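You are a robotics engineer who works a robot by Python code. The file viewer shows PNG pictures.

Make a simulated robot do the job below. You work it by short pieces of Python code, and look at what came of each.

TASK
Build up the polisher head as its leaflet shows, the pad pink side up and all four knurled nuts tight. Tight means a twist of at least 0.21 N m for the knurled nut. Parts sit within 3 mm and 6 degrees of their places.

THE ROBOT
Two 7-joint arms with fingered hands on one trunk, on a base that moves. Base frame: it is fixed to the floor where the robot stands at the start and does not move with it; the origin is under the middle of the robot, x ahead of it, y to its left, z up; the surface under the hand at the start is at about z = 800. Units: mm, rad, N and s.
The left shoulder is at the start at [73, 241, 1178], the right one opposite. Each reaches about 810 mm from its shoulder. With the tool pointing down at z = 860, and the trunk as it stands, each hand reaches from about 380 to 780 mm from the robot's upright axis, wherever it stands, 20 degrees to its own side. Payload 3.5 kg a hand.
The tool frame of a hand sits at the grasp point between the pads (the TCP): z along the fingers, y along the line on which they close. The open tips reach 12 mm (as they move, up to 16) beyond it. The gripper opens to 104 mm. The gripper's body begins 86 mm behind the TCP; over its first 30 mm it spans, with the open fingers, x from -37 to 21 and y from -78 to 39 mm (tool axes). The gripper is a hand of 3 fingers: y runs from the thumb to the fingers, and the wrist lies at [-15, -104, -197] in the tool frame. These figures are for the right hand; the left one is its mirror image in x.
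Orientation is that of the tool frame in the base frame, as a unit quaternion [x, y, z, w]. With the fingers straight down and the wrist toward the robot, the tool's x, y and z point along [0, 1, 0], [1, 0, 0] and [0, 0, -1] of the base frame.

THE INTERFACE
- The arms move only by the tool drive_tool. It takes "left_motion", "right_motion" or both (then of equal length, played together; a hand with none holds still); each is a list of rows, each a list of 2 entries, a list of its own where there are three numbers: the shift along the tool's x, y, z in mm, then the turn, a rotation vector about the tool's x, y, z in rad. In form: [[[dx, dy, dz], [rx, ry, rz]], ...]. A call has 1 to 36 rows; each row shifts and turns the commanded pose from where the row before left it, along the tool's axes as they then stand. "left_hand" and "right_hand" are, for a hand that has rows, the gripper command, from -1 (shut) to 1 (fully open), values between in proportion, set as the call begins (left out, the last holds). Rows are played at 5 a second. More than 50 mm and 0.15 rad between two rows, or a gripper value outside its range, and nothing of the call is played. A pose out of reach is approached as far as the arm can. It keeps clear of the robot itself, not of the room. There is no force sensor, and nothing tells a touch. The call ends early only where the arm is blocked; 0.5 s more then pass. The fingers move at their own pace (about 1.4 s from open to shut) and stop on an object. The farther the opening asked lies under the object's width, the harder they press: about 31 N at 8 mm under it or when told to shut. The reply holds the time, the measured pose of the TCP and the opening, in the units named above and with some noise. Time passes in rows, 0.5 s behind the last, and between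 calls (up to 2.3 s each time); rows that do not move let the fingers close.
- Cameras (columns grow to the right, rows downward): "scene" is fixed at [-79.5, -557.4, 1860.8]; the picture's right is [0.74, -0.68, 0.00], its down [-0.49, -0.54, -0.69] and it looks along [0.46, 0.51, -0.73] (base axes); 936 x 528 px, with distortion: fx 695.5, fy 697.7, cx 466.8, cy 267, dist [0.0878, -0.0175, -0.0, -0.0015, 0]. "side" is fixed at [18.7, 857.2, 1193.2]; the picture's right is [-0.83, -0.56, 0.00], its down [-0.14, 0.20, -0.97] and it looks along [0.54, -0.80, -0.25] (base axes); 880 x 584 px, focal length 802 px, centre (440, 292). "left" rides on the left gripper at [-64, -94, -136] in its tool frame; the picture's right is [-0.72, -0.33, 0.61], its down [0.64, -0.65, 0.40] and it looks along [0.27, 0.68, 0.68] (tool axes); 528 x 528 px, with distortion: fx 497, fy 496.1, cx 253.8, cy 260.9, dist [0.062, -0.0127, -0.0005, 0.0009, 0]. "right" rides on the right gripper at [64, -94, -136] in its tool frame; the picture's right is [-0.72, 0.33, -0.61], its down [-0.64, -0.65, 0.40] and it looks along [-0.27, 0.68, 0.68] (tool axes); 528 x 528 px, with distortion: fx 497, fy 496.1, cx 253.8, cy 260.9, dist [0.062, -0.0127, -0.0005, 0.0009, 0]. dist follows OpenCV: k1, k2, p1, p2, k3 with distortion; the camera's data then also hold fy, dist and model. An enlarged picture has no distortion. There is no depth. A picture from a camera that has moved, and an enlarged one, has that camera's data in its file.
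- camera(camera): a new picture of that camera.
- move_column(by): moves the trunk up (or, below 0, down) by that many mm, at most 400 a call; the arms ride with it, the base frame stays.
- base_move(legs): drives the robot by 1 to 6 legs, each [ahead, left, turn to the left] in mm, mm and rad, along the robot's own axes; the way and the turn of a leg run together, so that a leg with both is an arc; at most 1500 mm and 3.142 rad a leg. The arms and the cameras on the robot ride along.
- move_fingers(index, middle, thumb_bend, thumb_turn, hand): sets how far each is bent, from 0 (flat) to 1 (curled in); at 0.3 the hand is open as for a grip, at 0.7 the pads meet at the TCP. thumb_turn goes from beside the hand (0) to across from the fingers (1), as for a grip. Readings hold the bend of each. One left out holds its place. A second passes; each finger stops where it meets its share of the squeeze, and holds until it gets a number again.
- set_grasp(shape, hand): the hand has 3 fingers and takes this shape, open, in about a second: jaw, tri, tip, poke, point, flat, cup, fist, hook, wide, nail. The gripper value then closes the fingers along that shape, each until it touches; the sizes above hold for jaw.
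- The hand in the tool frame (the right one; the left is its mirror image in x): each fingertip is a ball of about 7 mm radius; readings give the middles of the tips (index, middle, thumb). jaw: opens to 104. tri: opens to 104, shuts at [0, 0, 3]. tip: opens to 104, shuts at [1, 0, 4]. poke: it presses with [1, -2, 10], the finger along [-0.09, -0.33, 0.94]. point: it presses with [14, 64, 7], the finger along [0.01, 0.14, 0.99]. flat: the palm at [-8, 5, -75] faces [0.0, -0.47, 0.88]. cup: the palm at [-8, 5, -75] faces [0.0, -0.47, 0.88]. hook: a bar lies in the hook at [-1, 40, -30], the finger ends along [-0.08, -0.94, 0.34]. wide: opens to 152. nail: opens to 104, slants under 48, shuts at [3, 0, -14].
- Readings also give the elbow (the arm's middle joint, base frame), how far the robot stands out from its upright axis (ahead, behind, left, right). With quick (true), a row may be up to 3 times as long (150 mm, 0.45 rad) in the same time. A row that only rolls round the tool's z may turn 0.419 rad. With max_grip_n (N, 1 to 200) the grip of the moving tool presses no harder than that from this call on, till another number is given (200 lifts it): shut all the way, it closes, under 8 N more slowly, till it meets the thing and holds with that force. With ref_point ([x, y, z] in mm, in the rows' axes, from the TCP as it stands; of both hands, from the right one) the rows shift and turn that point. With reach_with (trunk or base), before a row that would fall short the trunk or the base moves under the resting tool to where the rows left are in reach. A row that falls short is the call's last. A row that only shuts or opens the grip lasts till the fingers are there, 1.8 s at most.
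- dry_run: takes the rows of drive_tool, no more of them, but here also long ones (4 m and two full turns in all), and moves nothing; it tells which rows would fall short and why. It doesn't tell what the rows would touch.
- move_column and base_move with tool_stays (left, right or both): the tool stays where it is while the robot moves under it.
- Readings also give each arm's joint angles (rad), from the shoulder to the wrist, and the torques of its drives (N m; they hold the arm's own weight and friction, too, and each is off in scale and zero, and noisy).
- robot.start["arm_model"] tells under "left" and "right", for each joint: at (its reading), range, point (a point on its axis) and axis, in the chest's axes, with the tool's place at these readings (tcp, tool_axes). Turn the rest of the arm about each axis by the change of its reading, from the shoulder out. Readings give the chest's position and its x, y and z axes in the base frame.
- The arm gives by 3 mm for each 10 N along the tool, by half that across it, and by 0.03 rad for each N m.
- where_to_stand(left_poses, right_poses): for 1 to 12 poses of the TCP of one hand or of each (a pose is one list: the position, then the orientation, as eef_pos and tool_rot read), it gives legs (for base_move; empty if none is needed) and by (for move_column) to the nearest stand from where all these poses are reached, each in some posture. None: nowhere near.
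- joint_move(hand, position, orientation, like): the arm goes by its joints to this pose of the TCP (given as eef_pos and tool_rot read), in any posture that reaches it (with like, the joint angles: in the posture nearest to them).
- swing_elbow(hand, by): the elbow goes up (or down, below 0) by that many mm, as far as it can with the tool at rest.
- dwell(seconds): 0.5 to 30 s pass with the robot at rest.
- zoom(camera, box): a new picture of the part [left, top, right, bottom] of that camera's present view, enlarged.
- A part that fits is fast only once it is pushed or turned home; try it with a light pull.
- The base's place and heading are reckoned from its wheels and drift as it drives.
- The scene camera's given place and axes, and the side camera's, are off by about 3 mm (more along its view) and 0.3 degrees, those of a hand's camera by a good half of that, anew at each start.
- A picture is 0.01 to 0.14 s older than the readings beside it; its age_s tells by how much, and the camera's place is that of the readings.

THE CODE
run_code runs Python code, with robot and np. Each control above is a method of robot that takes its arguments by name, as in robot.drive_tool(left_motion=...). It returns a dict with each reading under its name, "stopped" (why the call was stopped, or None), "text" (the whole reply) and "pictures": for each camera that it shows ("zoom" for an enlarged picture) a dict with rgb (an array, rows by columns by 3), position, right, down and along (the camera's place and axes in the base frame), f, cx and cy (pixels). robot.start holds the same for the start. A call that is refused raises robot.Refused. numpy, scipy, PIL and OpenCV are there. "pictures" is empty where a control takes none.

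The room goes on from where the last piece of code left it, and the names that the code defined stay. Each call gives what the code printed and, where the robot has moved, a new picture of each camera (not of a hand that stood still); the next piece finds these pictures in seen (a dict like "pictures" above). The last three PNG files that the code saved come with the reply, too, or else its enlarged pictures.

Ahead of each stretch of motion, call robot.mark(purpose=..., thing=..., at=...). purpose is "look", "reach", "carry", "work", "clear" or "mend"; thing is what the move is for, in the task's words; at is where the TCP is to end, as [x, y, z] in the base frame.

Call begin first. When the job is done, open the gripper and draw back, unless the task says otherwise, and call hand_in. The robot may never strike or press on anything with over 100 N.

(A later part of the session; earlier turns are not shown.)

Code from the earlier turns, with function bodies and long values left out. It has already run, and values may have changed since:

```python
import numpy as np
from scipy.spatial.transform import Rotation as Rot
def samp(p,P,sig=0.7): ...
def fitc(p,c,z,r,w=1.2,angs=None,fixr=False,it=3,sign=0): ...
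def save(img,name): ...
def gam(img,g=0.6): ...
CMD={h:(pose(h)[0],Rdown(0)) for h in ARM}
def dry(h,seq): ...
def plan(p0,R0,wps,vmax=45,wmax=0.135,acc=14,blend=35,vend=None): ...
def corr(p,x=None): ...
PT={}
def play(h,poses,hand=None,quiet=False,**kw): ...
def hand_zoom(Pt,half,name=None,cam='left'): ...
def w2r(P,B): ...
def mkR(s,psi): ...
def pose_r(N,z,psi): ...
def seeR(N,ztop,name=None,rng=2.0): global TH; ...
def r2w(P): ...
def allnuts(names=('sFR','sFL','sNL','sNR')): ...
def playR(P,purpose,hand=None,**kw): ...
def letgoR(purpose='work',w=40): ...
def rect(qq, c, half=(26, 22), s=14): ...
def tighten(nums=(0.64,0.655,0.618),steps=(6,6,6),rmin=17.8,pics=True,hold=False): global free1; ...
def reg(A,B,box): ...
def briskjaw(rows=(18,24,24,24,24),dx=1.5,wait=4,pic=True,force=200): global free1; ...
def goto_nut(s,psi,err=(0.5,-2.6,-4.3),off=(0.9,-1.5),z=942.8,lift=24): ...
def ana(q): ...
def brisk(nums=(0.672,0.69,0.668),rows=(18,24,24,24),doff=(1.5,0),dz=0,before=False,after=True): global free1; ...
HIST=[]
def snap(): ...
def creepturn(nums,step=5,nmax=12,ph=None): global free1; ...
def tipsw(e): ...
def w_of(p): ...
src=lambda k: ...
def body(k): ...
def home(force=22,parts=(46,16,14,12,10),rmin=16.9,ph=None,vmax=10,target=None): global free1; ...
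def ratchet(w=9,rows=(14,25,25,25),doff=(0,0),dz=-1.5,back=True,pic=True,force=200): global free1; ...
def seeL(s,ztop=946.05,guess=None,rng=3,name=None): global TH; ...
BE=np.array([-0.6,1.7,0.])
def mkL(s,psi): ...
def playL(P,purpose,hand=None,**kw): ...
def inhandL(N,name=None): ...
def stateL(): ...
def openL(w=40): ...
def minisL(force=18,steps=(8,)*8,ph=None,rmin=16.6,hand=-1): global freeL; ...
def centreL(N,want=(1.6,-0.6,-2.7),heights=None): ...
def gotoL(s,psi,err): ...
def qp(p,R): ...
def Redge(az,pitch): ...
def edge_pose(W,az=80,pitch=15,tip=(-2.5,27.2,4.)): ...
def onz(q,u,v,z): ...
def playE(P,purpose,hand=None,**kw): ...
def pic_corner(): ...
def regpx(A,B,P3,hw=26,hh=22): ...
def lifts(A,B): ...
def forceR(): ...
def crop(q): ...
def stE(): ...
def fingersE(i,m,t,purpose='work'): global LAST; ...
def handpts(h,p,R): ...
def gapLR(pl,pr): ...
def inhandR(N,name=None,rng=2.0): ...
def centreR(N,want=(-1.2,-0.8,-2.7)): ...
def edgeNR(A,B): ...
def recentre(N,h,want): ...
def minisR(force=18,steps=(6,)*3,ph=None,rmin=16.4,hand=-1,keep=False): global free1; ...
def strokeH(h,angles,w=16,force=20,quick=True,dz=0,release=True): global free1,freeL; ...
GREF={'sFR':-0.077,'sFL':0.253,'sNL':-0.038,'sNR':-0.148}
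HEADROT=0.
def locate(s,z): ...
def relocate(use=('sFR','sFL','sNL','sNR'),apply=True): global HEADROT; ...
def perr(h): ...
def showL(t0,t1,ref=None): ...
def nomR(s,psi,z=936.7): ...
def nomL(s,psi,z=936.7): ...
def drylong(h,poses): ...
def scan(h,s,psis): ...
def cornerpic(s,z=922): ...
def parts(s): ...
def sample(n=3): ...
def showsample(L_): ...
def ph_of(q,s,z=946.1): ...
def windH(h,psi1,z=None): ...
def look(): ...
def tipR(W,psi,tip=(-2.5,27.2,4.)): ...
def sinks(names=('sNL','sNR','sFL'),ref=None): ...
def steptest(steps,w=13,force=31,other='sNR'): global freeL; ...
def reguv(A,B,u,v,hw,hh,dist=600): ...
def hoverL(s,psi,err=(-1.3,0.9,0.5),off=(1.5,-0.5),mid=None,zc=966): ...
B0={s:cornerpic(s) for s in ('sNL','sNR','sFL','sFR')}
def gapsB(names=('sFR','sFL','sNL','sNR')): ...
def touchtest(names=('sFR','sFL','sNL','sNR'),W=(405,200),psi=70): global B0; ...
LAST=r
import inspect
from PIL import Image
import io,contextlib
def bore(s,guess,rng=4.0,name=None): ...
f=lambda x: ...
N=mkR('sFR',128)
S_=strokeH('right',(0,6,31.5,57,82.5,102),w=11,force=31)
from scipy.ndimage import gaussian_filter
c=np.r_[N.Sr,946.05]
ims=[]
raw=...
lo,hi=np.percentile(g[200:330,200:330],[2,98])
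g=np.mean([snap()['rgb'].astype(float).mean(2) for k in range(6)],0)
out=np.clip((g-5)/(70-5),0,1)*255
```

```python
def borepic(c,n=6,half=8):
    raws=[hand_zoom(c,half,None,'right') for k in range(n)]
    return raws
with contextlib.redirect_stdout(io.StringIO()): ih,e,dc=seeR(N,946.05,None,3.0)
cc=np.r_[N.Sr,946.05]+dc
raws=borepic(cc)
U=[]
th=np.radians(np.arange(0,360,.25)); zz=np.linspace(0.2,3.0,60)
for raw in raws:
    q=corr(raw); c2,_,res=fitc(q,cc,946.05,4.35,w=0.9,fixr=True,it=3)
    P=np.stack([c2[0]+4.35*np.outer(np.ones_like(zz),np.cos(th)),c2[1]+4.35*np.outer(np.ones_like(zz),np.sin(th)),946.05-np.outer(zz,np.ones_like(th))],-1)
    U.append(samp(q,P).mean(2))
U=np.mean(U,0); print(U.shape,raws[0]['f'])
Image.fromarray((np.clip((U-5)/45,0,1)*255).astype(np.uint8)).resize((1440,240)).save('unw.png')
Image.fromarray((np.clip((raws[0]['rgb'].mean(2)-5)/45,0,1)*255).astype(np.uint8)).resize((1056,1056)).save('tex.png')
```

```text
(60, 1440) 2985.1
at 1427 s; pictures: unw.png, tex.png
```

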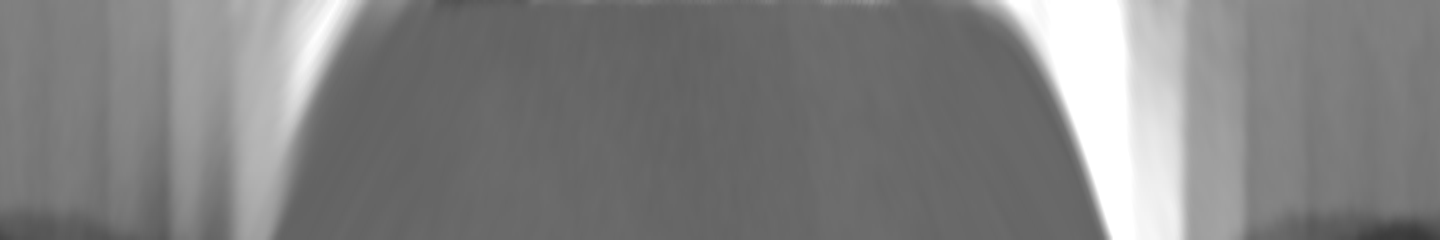

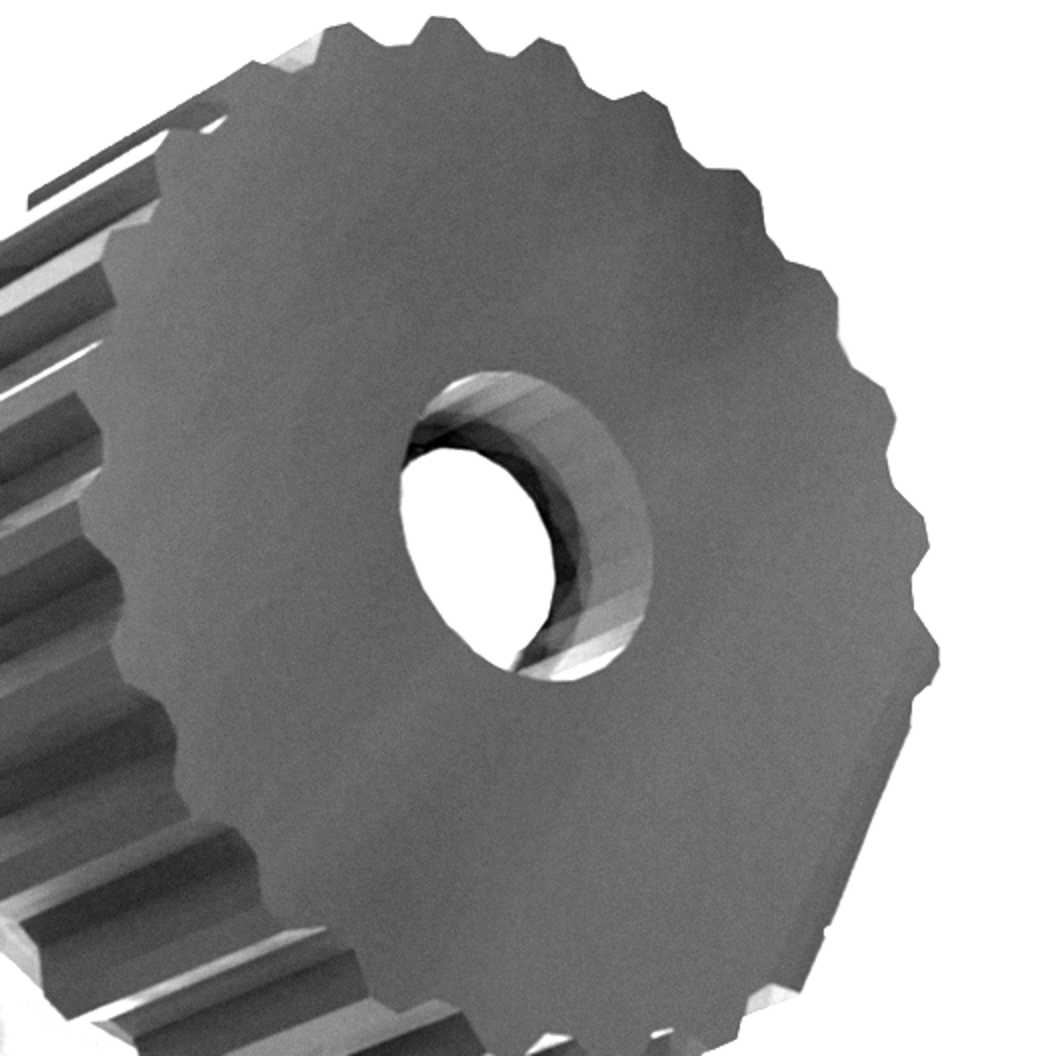

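```python
NFR=N
N=mkR('sFL',128); N.off=np.array([-1,-.5]); N.err={128:np.array([-0.5,-1.2,-1.5])}; N.z=962
a=pose_r(N,962,128); p0,R0=CMD['right']
P=plan(p0,R0,[(np.r_[p0[:2],972],R0,10),(a[0]+[0,0,10],a[1],8),(a[0],a[1])],vmax=32,acc=8,vend=5)
print(len(P),dry('right',P)['text'][:200])
r=playR(P,'reach',quiet=True)
ih=inhandR(N,name='ih.png',rng=3.0); print(ih,LAST['right_elbow'])
```

```text
19 every row is in reach
right fingertips at the last pose, as now bent (base frame): [[449.0, 380.0, 959.0], [463.0, 391.0, 959.0], [488.0, 341.0, 960.0]]
   seen off [-1.23  1.87] in hand [-0.76  0.09 16.66] blended [-0.36 -0.51 15.71]
[-0.36 -0.51 15.71] [433.9, 32.3, 1151.8]
at 1431 s; pictures: scene, right, side, ih.png
```

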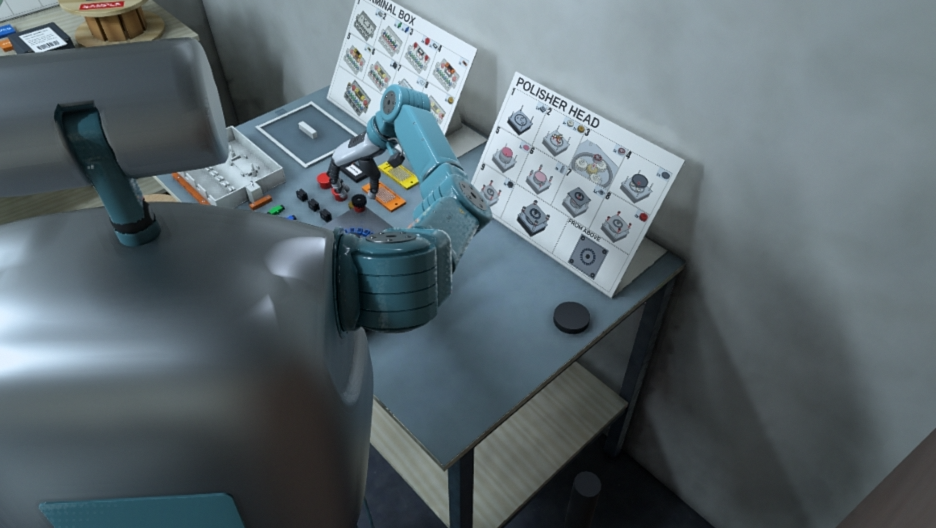

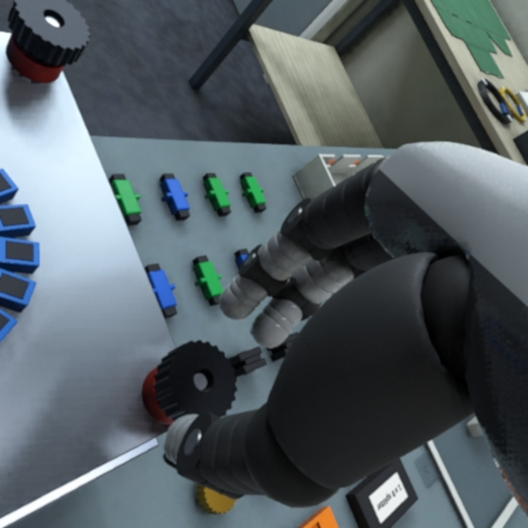

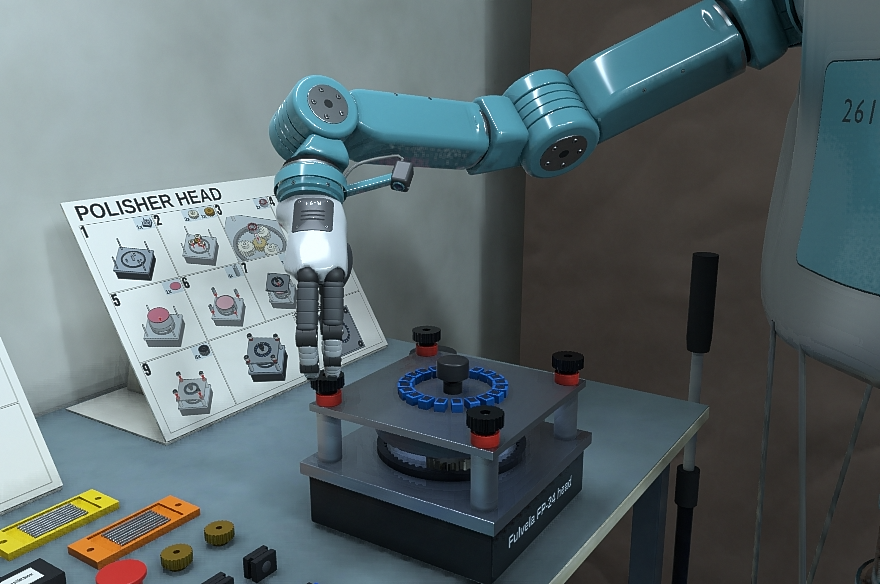

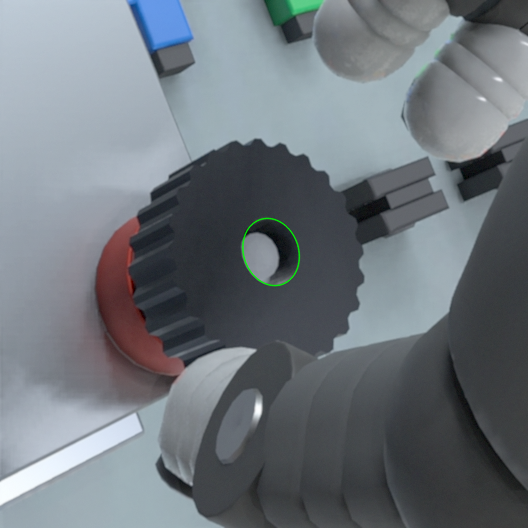

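```python
def strokeS(angles=(0,6,31.5,57,82.5,102),w=11,force=31):
    """stroke; sinks of the other nuts while it holds"""
    global B0
    others=[s for s in GREF if s!=N.name]
    S_=strokeH('right',angles,w=w,force=force,release=False)
    if 'released' in S_: return S_
    H={s:cornerpic(s) for s in others}
    letgoR(); S_['released']=snap(); B0={s:cornerpic(s) for s in others}
    sk={s:round(float(regpx(B0[s],H[s],np.r_[PT[s][:2],946],30,14)[1]),3) for s in others}
    relocate()
    a,b=ana(S_['held']),ana(S_['released']); print('   held',tuple(map(float,a)),'released',tuple(map(float,b)),'SINK %.3f'%(a[0]-b[0]),'others',sk,'HEADROT %.2f'%HEADROT)
    save(gam(S_['held']['rgb'],.6),'held.png'); return S_
want=(-0.8,-0.5,-9.3)
ih=centreR(N,want=want); print(ih)
recentre(N,'right',want)
N.err[26]=N.err[128]+np.array([-0.6,-0.4,0.8])
S_=strokeS()
print(inhandR(N,rng=3.0),LAST['right_elbow']); allnuts()
```

```text
seen off [-1.22  1.89] in hand [-0.79  0.1  16.66] blended [-0.38 -0.51 15.7 ]
   err [-0.02 -0.81 -1.75]
   seen off [-0.5  1.6] in hand [-1.76  0.93 -8.42] blended [-1.42  0.43 -9.21]
[-1.42  0.43 -9.21]
   seen off [-0.44  1.62] in hand [-1.83  0.91 -8.42] blended [-1.48  0.4  -9.22]
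   err {128: [-0.0, -1.9, -1.7]}
1433.9 psi 26 [0.67, 0.68, 0.65] [[6.8, 11.1, 4.5], [-11.1, 10.3, 3.2], [-5.2, -14.6, 2.8]] w 10.0 | F [ 2.3  4.7 -9. ] Mz 0.19 circle [-1.6 -0.6] 14.4
   pose error (tool xy, up) [-3.3  0.4] -4.2
    {'held': (-0.275, 8.6, 0.13)}
shift [-0.05 -0.01] turn 0.04 deg fit [np.float64(0.06), np.float64(0.07), np.float64(0.05), np.float64(0.08)] res [[-0.05, -0.07], [-0.07, 0.08], [0.08, 0.03], [0.04, -0.04]]
   held (-0.239, 8.5, 0.13) released (-0.118, 2.7, 0.17) SINK -0.121 others {'sFR': -0.056, 'sNL': -0.027, 'sNR': -0.054} HEADROT 2.31
   seen off [1.27 0.44] in hand [-1.92 -0.54 -8.62] blended [-1.67 -0.91 -9.2 ]
[-1.67 -0.91 -9.2 ] [365.1, 31.4, 1080.8]
1435.7 {'sFR': (np.float64(-0.115), (9.5, 0.175)), 'sFL': (np.float64(-0.122), (2.7, 0.16)), 'sNL': (np.float64(-0.034), (4.5, 0.171)), 'sNR': (np.float64(-0.089), (11.3, 0.163))}
at 1436 s; pictures: scene, right, side, held.png
```

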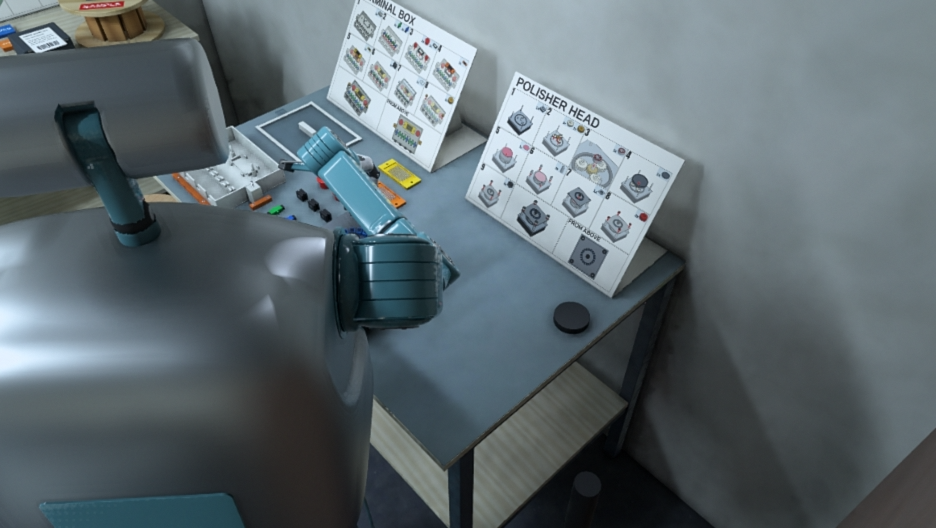

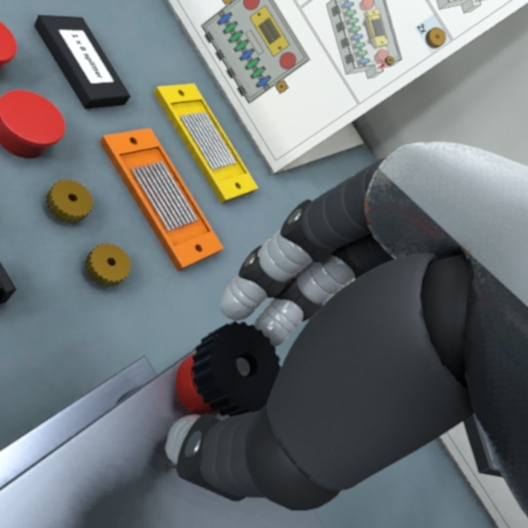

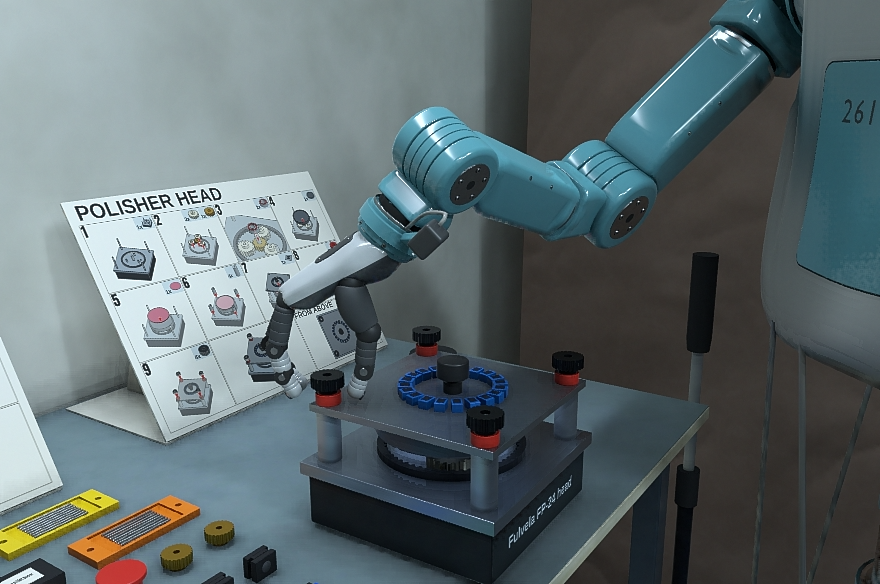

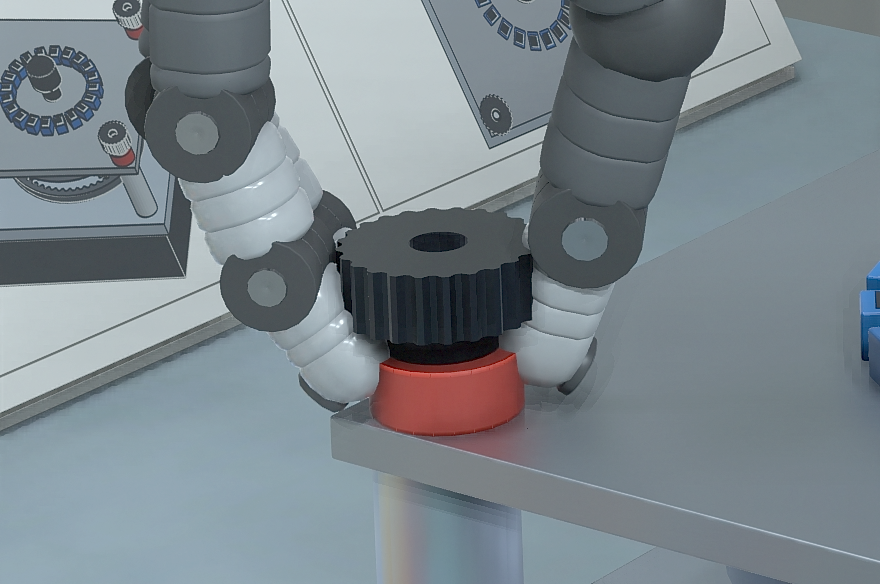

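```python
class _T: pass
def ana_at(q,S0):
    global N
    keep=N; best=None
    with contextlib.redirect_stdout(io.StringIO()):
        for dx in (-3,0,3):
            for dy in (-3,0,3):
                cc,rr,res=fitc(q,np.r_[S0[:2]+[dx,dy],946.1],946.1,4.35,w=1.8,fixr=True)
                if best is None or res<best[1]: best=(cc,res)
    return best[0]
rows=[]
for h in HIST:
    if isinstance(h[2],dict) and 'held' in h[2] and 'released' in h[2] and h[1]>1100:
        s=h[0]; keep=N; N=_T(); N.S=ana_at(h[2]['released'],PT[s])
        try:
            a,b=ana(h[2]['held']),ana(h[2]['released']); print(s,h[1],N.S[:2].round(1),'sink %.3f'%(a[0]-b[0]),'ph held',a[1],'rel',b[1],'amp',b[2])
        finally: N=keep
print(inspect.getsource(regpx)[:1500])
```

```text
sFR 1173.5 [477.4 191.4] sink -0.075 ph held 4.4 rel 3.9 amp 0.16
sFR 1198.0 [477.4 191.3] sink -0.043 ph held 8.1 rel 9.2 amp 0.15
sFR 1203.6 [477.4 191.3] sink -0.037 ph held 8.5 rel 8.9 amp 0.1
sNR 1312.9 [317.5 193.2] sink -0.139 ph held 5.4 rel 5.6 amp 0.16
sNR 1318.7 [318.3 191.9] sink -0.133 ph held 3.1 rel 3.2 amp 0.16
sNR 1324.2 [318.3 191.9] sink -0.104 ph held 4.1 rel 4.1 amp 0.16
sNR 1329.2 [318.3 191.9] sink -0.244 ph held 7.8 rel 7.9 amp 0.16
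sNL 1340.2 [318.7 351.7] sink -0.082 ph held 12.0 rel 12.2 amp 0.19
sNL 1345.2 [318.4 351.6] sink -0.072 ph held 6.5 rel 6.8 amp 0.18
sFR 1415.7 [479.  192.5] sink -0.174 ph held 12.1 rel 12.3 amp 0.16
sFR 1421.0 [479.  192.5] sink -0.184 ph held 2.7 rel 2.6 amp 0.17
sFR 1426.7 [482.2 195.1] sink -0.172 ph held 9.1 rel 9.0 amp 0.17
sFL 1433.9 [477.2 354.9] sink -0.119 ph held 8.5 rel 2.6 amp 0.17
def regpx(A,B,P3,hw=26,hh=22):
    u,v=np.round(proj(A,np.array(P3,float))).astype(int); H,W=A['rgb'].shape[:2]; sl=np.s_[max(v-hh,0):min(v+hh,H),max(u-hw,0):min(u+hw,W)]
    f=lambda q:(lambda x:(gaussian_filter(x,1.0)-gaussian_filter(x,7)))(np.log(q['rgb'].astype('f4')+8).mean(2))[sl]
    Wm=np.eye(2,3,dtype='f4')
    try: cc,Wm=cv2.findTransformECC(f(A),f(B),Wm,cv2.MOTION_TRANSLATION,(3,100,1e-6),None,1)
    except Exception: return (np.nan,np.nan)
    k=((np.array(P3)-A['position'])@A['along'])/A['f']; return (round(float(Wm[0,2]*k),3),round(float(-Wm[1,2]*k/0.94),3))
at 1436 s; pictures: none, as the robot has not moved
```

```python
def cycle(want=(-0.8,-0.5,-9.3),psi=128,**kw):
    with contextlib.redirect_stdout(io.StringIO()): recentre(N,'right',want)
    windH('right',psi)
    recentre(N,'right',want)
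    S_=strokeS(**kw)
    print(inhandR(N,rng=3.0),LAST['right_elbow']); allnuts(); return S_
S_=cycle()
```

```text
seen off [-0.32 -0.38] in hand [ -0.38  -0.56 -10.55] blended [ -0.46  -0.45 -10.38]
   err {128: [0.3, -1.8, -2.7], 26: [-0.8, -1.4, -0.7]}
1439.3 psi 26 [0.65, 0.68, 0.67] [[7.2, 11.8, 5.5], [-11.3, 9.2, 4.1], [-11.9, -7.7, 0.7]] w 4.8 | F [ 6.2 -3.3  5.5] Mz 0.10 circle [-0.6  0.4] 13.9
   pose error (tool xy, up) [-4.5  4.5] 3.7
    {'held': (-0.225, 7.7, 0.14)}
shift [-0.01  0.03] turn 0.01 deg fit [np.float64(0.06), np.float64(0.05), np.float64(0.04), np.float64(0.08)] res [[-0.05, -0.05], [-0.08, 0.06], [0.1, 0.02], [0.04, -0.03]]
   held (-0.21, 7.7, 0.13) released (-0.129, 4.6, 0.16) SINK -0.081 others {'sFR': -0.056, 'sNL': -0.032, 'sNR': -0.051} HEADROT 2.32
   seen off [-0.2   0.46] in hand [  0.06  -2.09 -10.39] blended [  0.01  -2.01 -10.26]
[  0.01  -2.01 -10.26] [366.1, 34.2, 1078.3]
1441.1 {'sFR': (np.float64(-0.108), (10.1, 0.173)), 'sFL': (np.float64(-0.123), (4.6, 0.164)), 'sNL': (np.float64(-0.024), (4.7, 0.172)), 'sNR': (np.float64(-0.057), (11.5, 0.167))}
at 1441 s; pictures: scene, side, held.png
```

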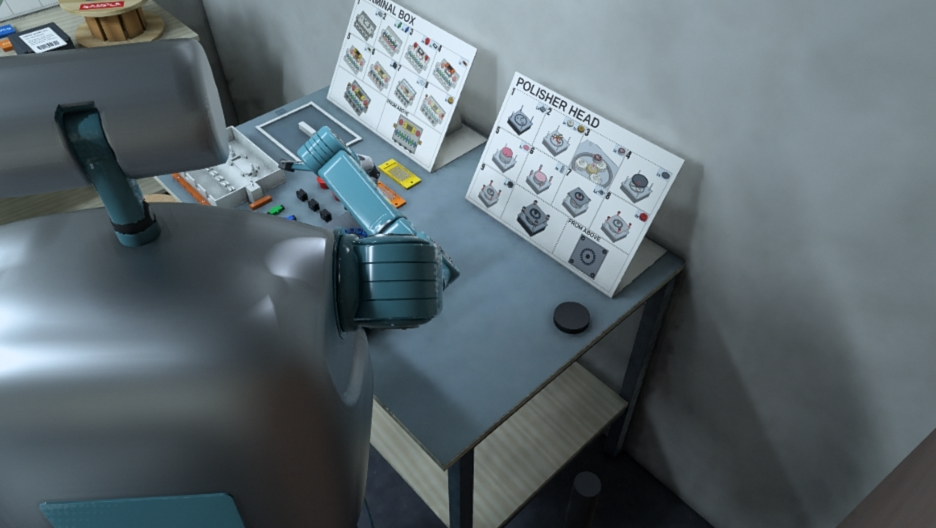

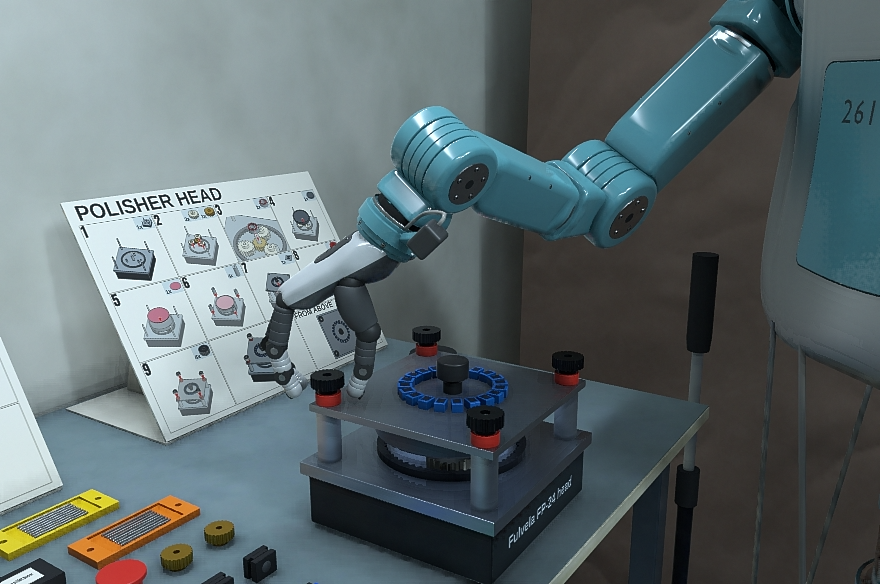

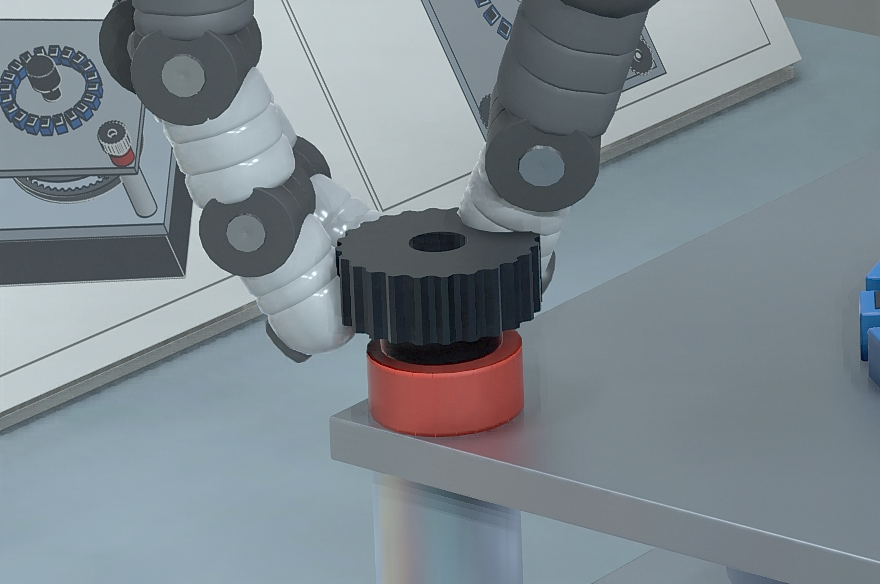

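```python
names=('sFR','sFL','sNL','sNR')
B0={s:cornerpic(s) for s in names}
with contextlib.redirect_stdout(io.StringIO()): recentre(N,'right',(-0.8,-0.5,-9.3))
print(LAST['right_fingertips'],CMD['right'][0],N.err)
f0=LAST
# thumb ball bottom is 10.4 below the TCP; plate top is 25.85 below the nut top
for ihz in (-14.6,):
    P=[pose_r(N,946.05+z,26) for z in (-12.5,-14.0,ihz)]
    robot.mark(purpose='look',thing='knurled nut',at=r2w(P[-1][0]).tolist()); play('right',P,quiet=True)
    print(ihz,sinks(names),perr('right'),LAST['right_fingertips'])
save(gam(snap()['rgb'],.6),'held.png')
```

```text
[[6.4, 27.5, 4.4], [-11.1, 26.6, 4.0], [0.0, -27.0, 2.9]] [470.87 364.51 937.5 ] {128: array([ 0.3 , -1.77, -2.75]), 26: array([ 0.91, -1.39, -1.71])}
-14.6 {'sFR': -0.173, 'sFL': -0.14, 'sNL': -0.062, 'sNR': -0.153} [-0.2  2.1 -0.8] [[6.4, 27.5, 4.4], [-11.1, 26.6, 4.0], [0.0, -27.0, 2.9]]
at 1442 s; pictures: scene, right, side, held.png
```

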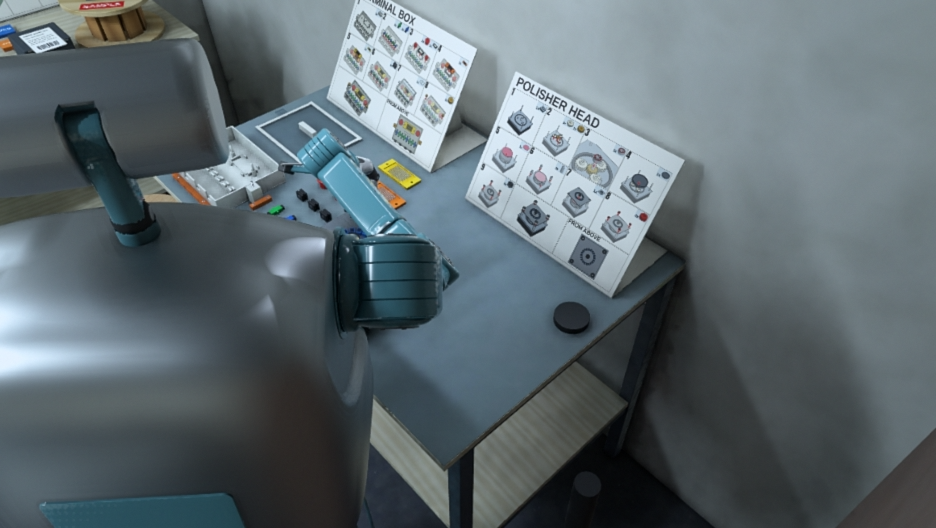

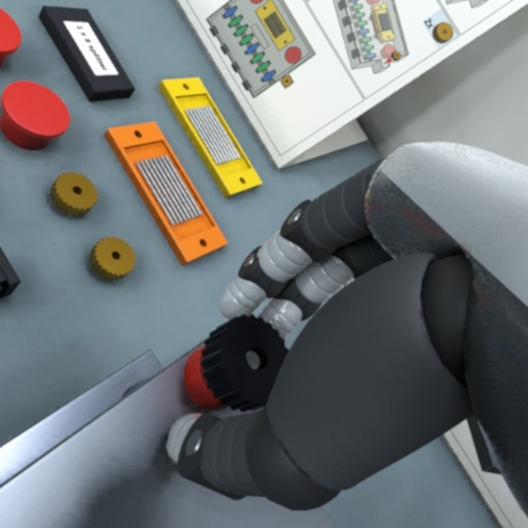

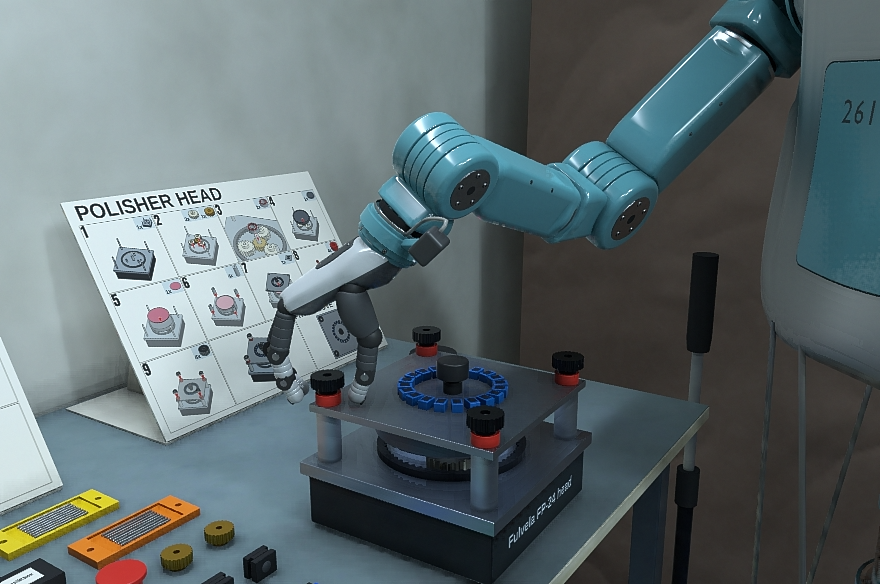

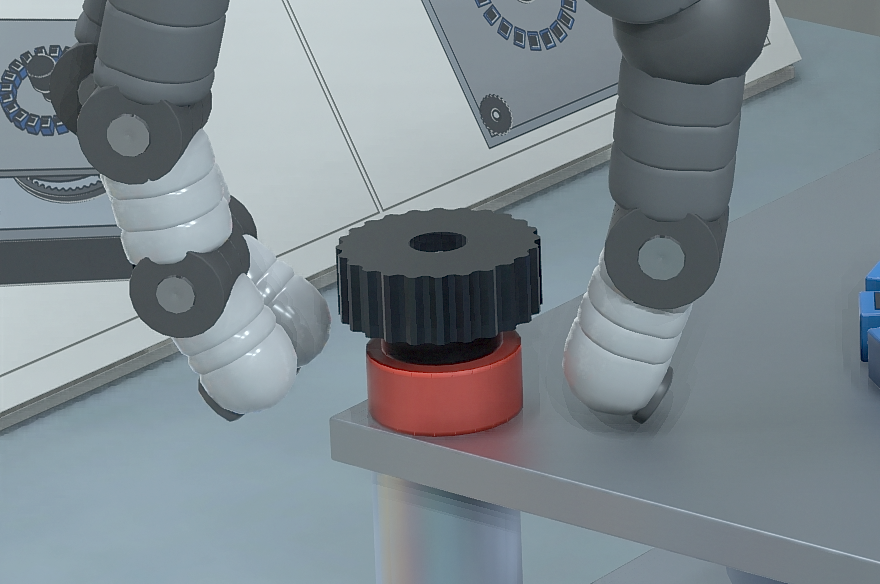

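```python
want=(-0.8,-0.5,-9.5)
N.z=946.05-14.6
P=[pose_r(N,946.05+z,p) for z,p in ((-12,26),(-10,29),(-9.5,40),(-9.5,56),(-9.5,70),(-9.5,77))]
playR(P,'work',quiet=True,quick=True); N.psi=77; N.z=946.05-9.5
print(perr('right')); recentre(N,'right',want)
windH('right',125); print(perr('right')); N.err.pop(128); recentre(N,'right',want); print(LAST['right_elbow'],LAST['right_joint angles'])
```

```text
[-1.4 -0.1  0.1]
   seen off [0.48 0.67] in hand [-1.33  0.43 -7.81] blended [-1.16  0.18 -8.2 ]
   err {128: [0.3, -1.8, -2.7], 26: [0.9, -1.4, -1.7], 77: [0.1, -2.2, -0.9]}
[-2.4  0.  -0.5]
   seen off [-0.56 -0.33] in hand [ 0.18 -1.84 -9.09] blended [ 0.12 -1.74 -8.93]
   err {26: [0.9, -1.4, -1.7], 77: [0.1, -2.2, -0.9], 125: [0.3, -0.2, -2.1]}
[429.0, 30.5, 1143.1] [1.04, 0.29, -0.756, 0.906, 1.3, -1.264, -1.028]
at 1445 s; pictures: scene, right, side, 5874_zoom.png, 5878_zoom.png
```

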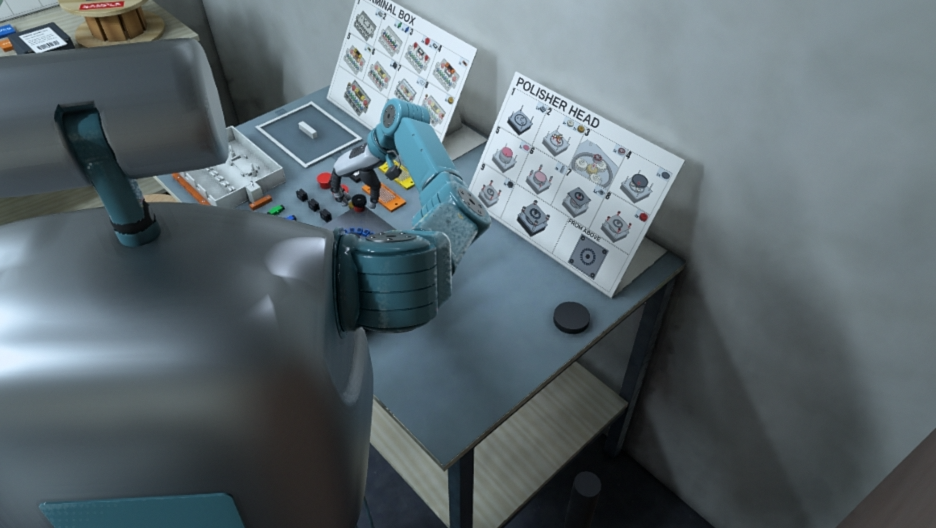

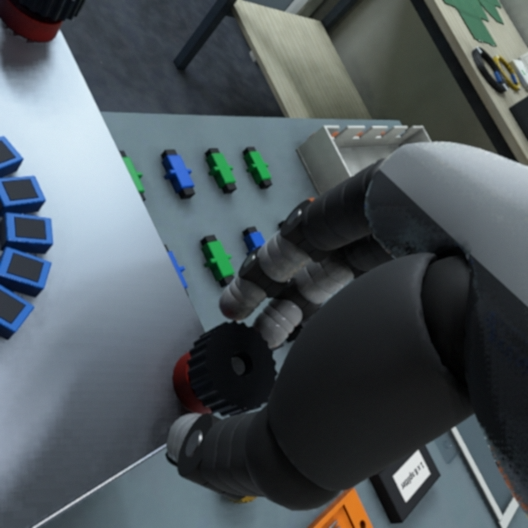

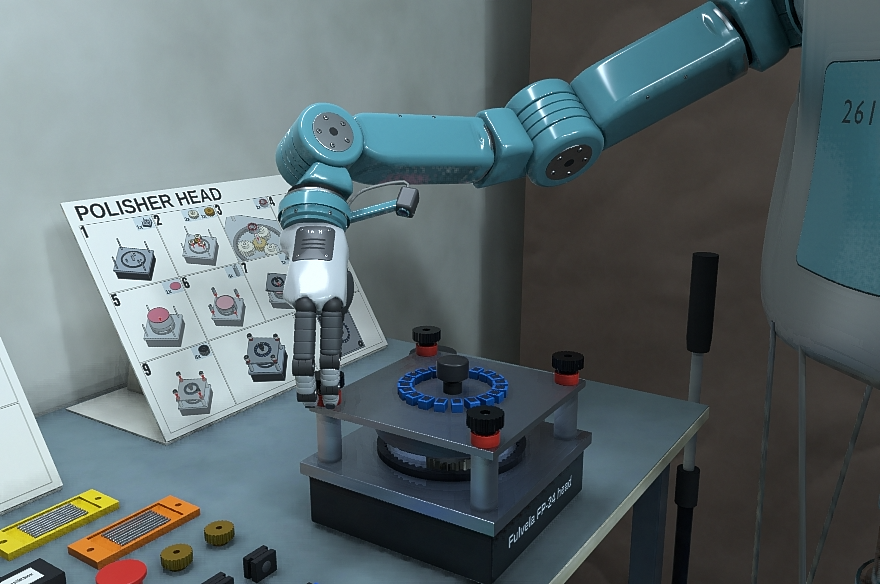

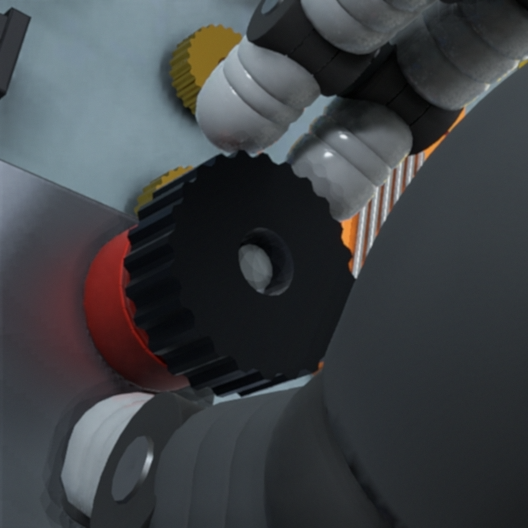

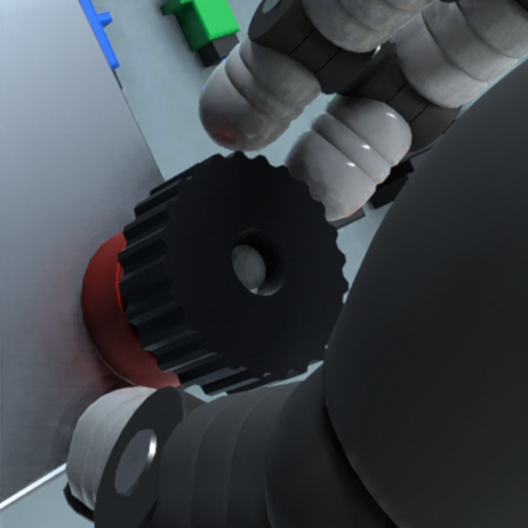

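```python
N.off=np.array([-1.8,-0.5]); N.z=946.05-9.7
S_=strokeS()
print(inhandR(N,rng=3.0),LAST['right_elbow']); allnuts()
```

```text
1446.5 psi 23 [0.71, 0.64, 0.74] [[6.3, 5.2, 2.6], [-9.7, 15.0, 5.2], [-1.4, -0.6, -2.5]] w 8.8 | F [-22.2  -0.6 -11.8] Mz 0.19 circle [-2.5  8.8] 9.5
   pose error (tool xy, up) [11.9 -1.4] -4.1
   thumb off or blocked, lifted
    {'held': (0.001, 12.8, 0.02), 'released': (-0.416, 6.6, 0.01)}
   seen off [-3.21 -1.78] in hand [-2.7  -4.26 15.24] blended [-3.28 -3.39 16.6 ]
[-3.28 -3.39 16.6 ] [364.5, 41.2, 1085.7]
1448.9 {'sFR': (np.float64(0.057), (10.7, 0.013)), 'sFL': (np.float64(-0.645), (8.2, 0.019)), 'sNL': (np.float64(-0.138), (7.3, 0.014)), 'sNR': (np.float64(-0.948), (9.0, 0.139))}
at 1449 s; pictures: scene, right, side, 5901_zoom.png, 5903_zoom.png, 5905_zoom.png
```

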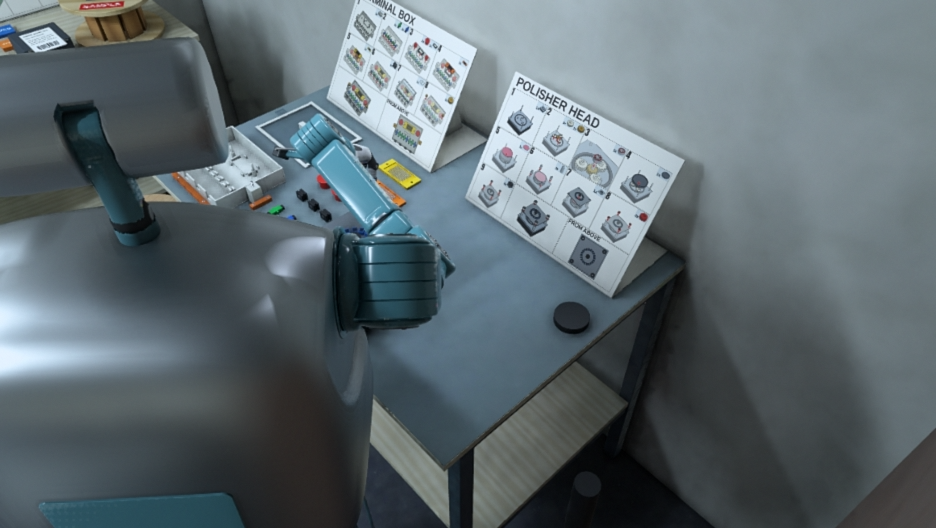

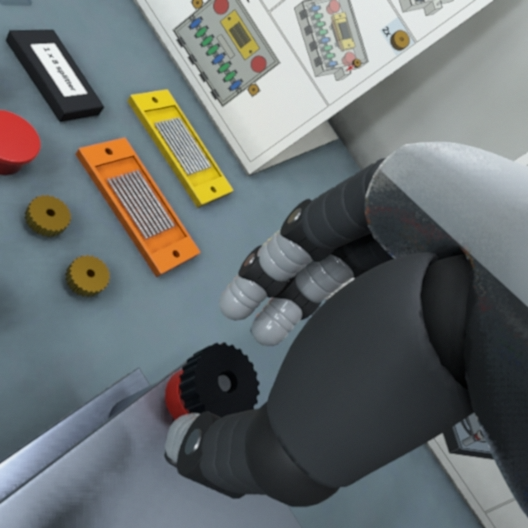

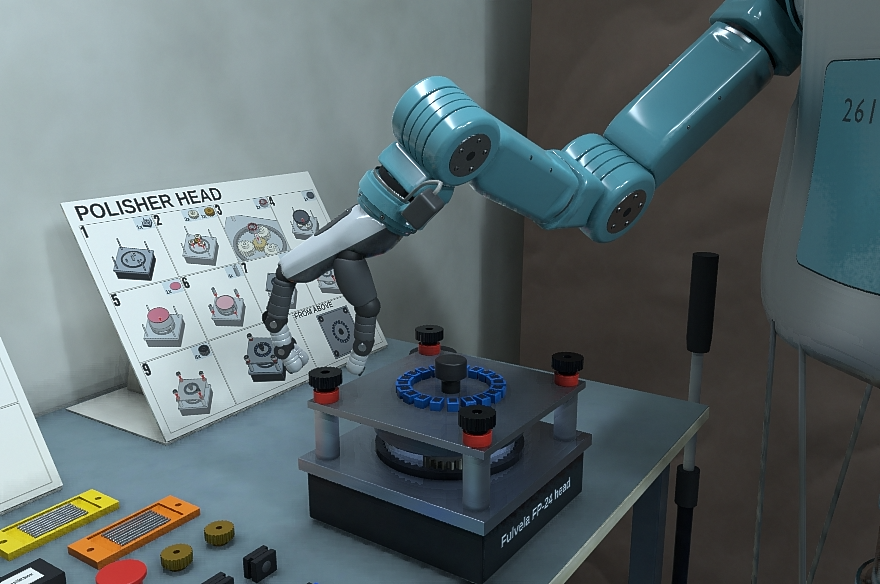

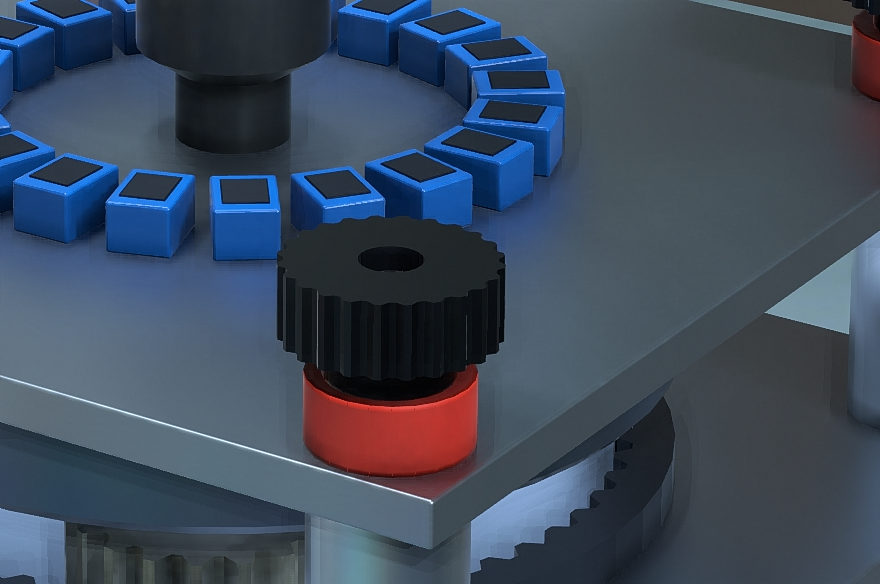

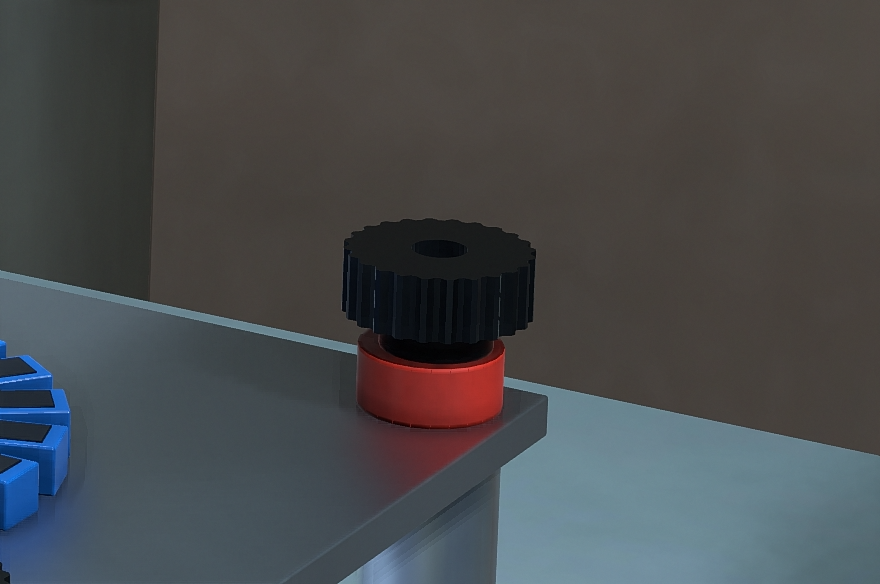

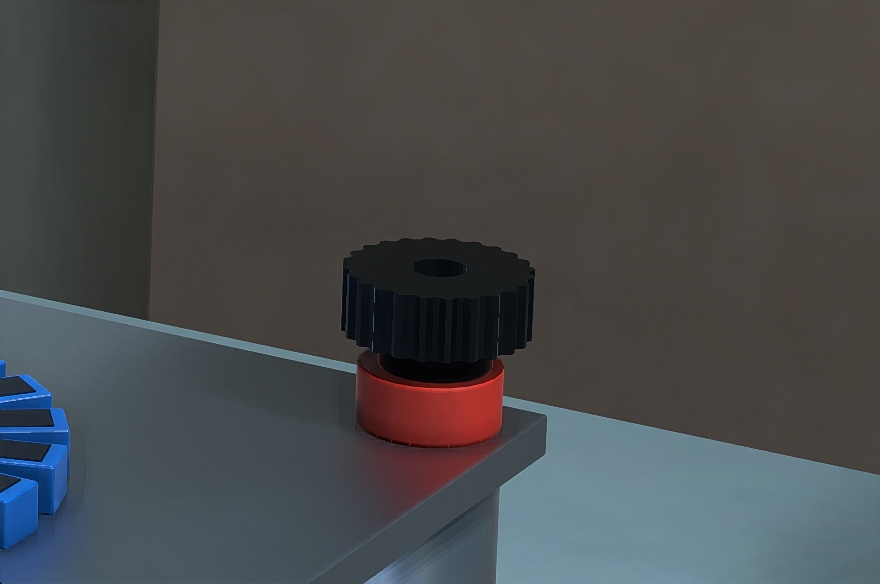

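```python
def locate(s,z,rng=3):
    S=PT[s]; q=corr(hand_zoom(np.r_[S[:2],938.1],22,None,'side')); best=None
    for dx in np.arange(-rng,rng+.1,1.5):
        for dy in np.arange(-rng,rng+.1,1.5):
            with contextlib.redirect_stdout(io.StringIO()): cc,rr,res=fitc(q,np.r_[S[:2]+[dx,dy],z],z,4.35,w=1.5,fixr=True)
            # inside must be darker than the ring outside
            th=np.radians(np.arange(0,360,10)); ring=lambda r:samp(q,np.stack([cc[0]+r*np.cos(th),cc[1]+r*np.sin(th),np.full(len(th),z)],-1)[:,None,:]).mean()
            sc=res+(0 if ring(3.4)<0.85*ring(5.6) else 1)
            if best is None or sc<best[1]: best=(cc,sc)
    return best
def relocate_wide(rng=9):
    L={s:locate(s,946.2+GREF[s],rng) for s in GREF}
    print({s:((L[s][0][:2]-PT[s][:2]).round(1).tolist(),round(float(L[s][1]),2)) for s in L})
    global HEADROT
    A_=np.array([PT[s][:2] for s in L]); B_=np.array([L[s][0][:2] for s in L]); a,b=A_-A_.mean(0),B_-B_.mean(0); th=np.arctan2((a[:,0]*b[:,1]-a[:,1]*b[:,0]).sum(),(a*b).sum()); R2=np.array([[np.cos(th),-np.sin(th)],[np.sin(th),np.cos(th)]])
    res=b-a@R2.T; print('shift',(B_.mean(0)-A_.mean(0)).round(2),'turn %.2f'%np.degrees(th),'res',abs(res).max().round(2))
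    if abs(res).max()<0.6:
        for s in GREF: PT[s][:2]=B_.mean(0)+R2@(PT[s][:2]-A_.mean(0))
        HEADROT+=np.degrees(th); N.S=PT[N.name]; N.Sr=w2r(np.r_[PT[N.name][:2],946.05],BE)[:2]
relocate_wide(); relocate(); allnuts(); print(HEADROT,{k:tuple(map(float,ana(v))) for k,v in S_.items()},{s:PT[s][:2].round(1) for s in GREF})
save(gam(S_['held']['rgb'],.6),'held.png')
```

```text
{'sFR': ([-0.8, -4.7], 0.07), 'sFL': ([5.9, -4.1], 0.04), 'sNL': ([6.0, 2.6], 0.04), 'sNR': ([-0.8, 2.4], 0.09)}
shift [ 2.58 -0.96] turn -2.45 res 0.32
shift [-0.    0.11] turn 0.04 deg fit [np.float64(0.06), np.float64(0.04), np.float64(0.03), np.float64(0.09)] res [[-0.02, -0.04], [-0.06, 0.07], [0.08, 0.02], [-0.0, -0.05]]
1448.9 {'sFR': (np.float64(-0.112), (8.3, 0.171)), 'sFL': (np.float64(-0.147), (2.4, 0.173)), 'sNL': (np.float64(-0.04), (2.3, 0.175)), 'sNR': (np.float64(-0.076), (9.1, 0.165))}
-0.09070748560691258 {'held': (-0.408, 8.5, 0.07), 'released': (-0.125, 2.4, 0.17)} {'sFR': array([481.6, 190.9]), 'sFL': array([483.2, 350.7]), 'sNL': array([323.2, 352.5]), 'sNR': array([321.6, 192.7])}
at 1449 s; pictures: held.png
```

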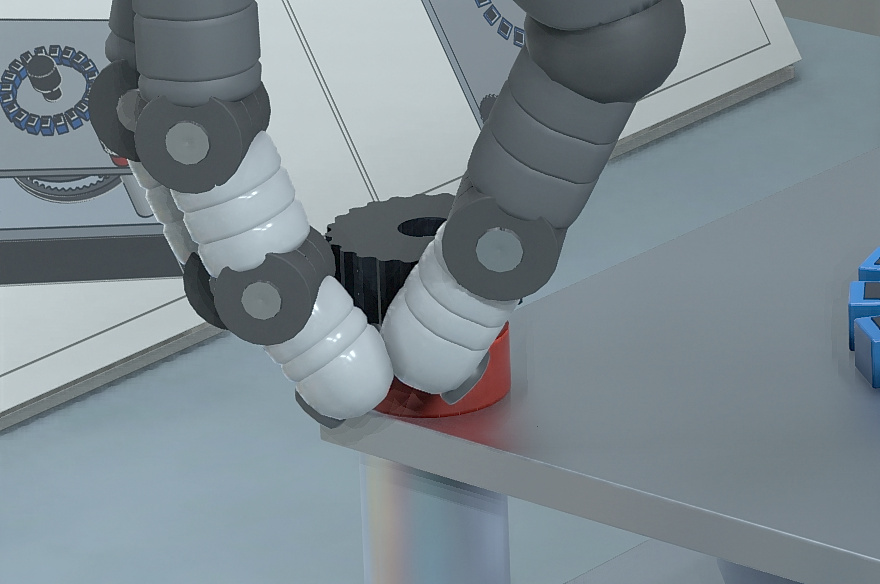

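```python
NFL=N
N=mkR('sNL',128); N.off=np.array([-1,-.5]); N.err={128:np.array([0,-1.0,-1.7])}; N.z=962
a=pose_r(N,962,128); p0,R0=CMD['right']; print(p0,perr('right'))
P=plan(p0,R0,[(p0+(a[0]-p0)*.15+[0,0,10],R0@Rot.from_rotvec(.15*Rot.from_matrix(R0.T@a[1]).as_rotvec()).as_matrix(),15),(a[0]+[0,0,10],a[1],8),(a[0],a[1])],vmax=32,acc=8,vend=5)
print(len(P),dry('right',P)['text'][:200])
r=playR(P,'reach',quiet=True)
ih=inhandR(N,name='ih.png',rng=3.0); print(ih,LAST['right_elbow'])
```

```text
[468.82 365.48 962.05] [-0.8  1.4 -0.8]
19 every row is in reach
right fingertips at the last pose, as now bent (base frame): [[295.0, 376.0, 959.0], [308.0, 387.0, 959.0], [333.0, 337.0, 960.0]]
   seen off [-1.21 -0.39] in hand [-0.39 -0.89 16.51] blended [-0.46 -0.8  16.66]
[-0.46 -0.8  16.66] [405.0, 14.2, 1098.8]
at 1453 s; pictures: scene, right, side, ih.png
```

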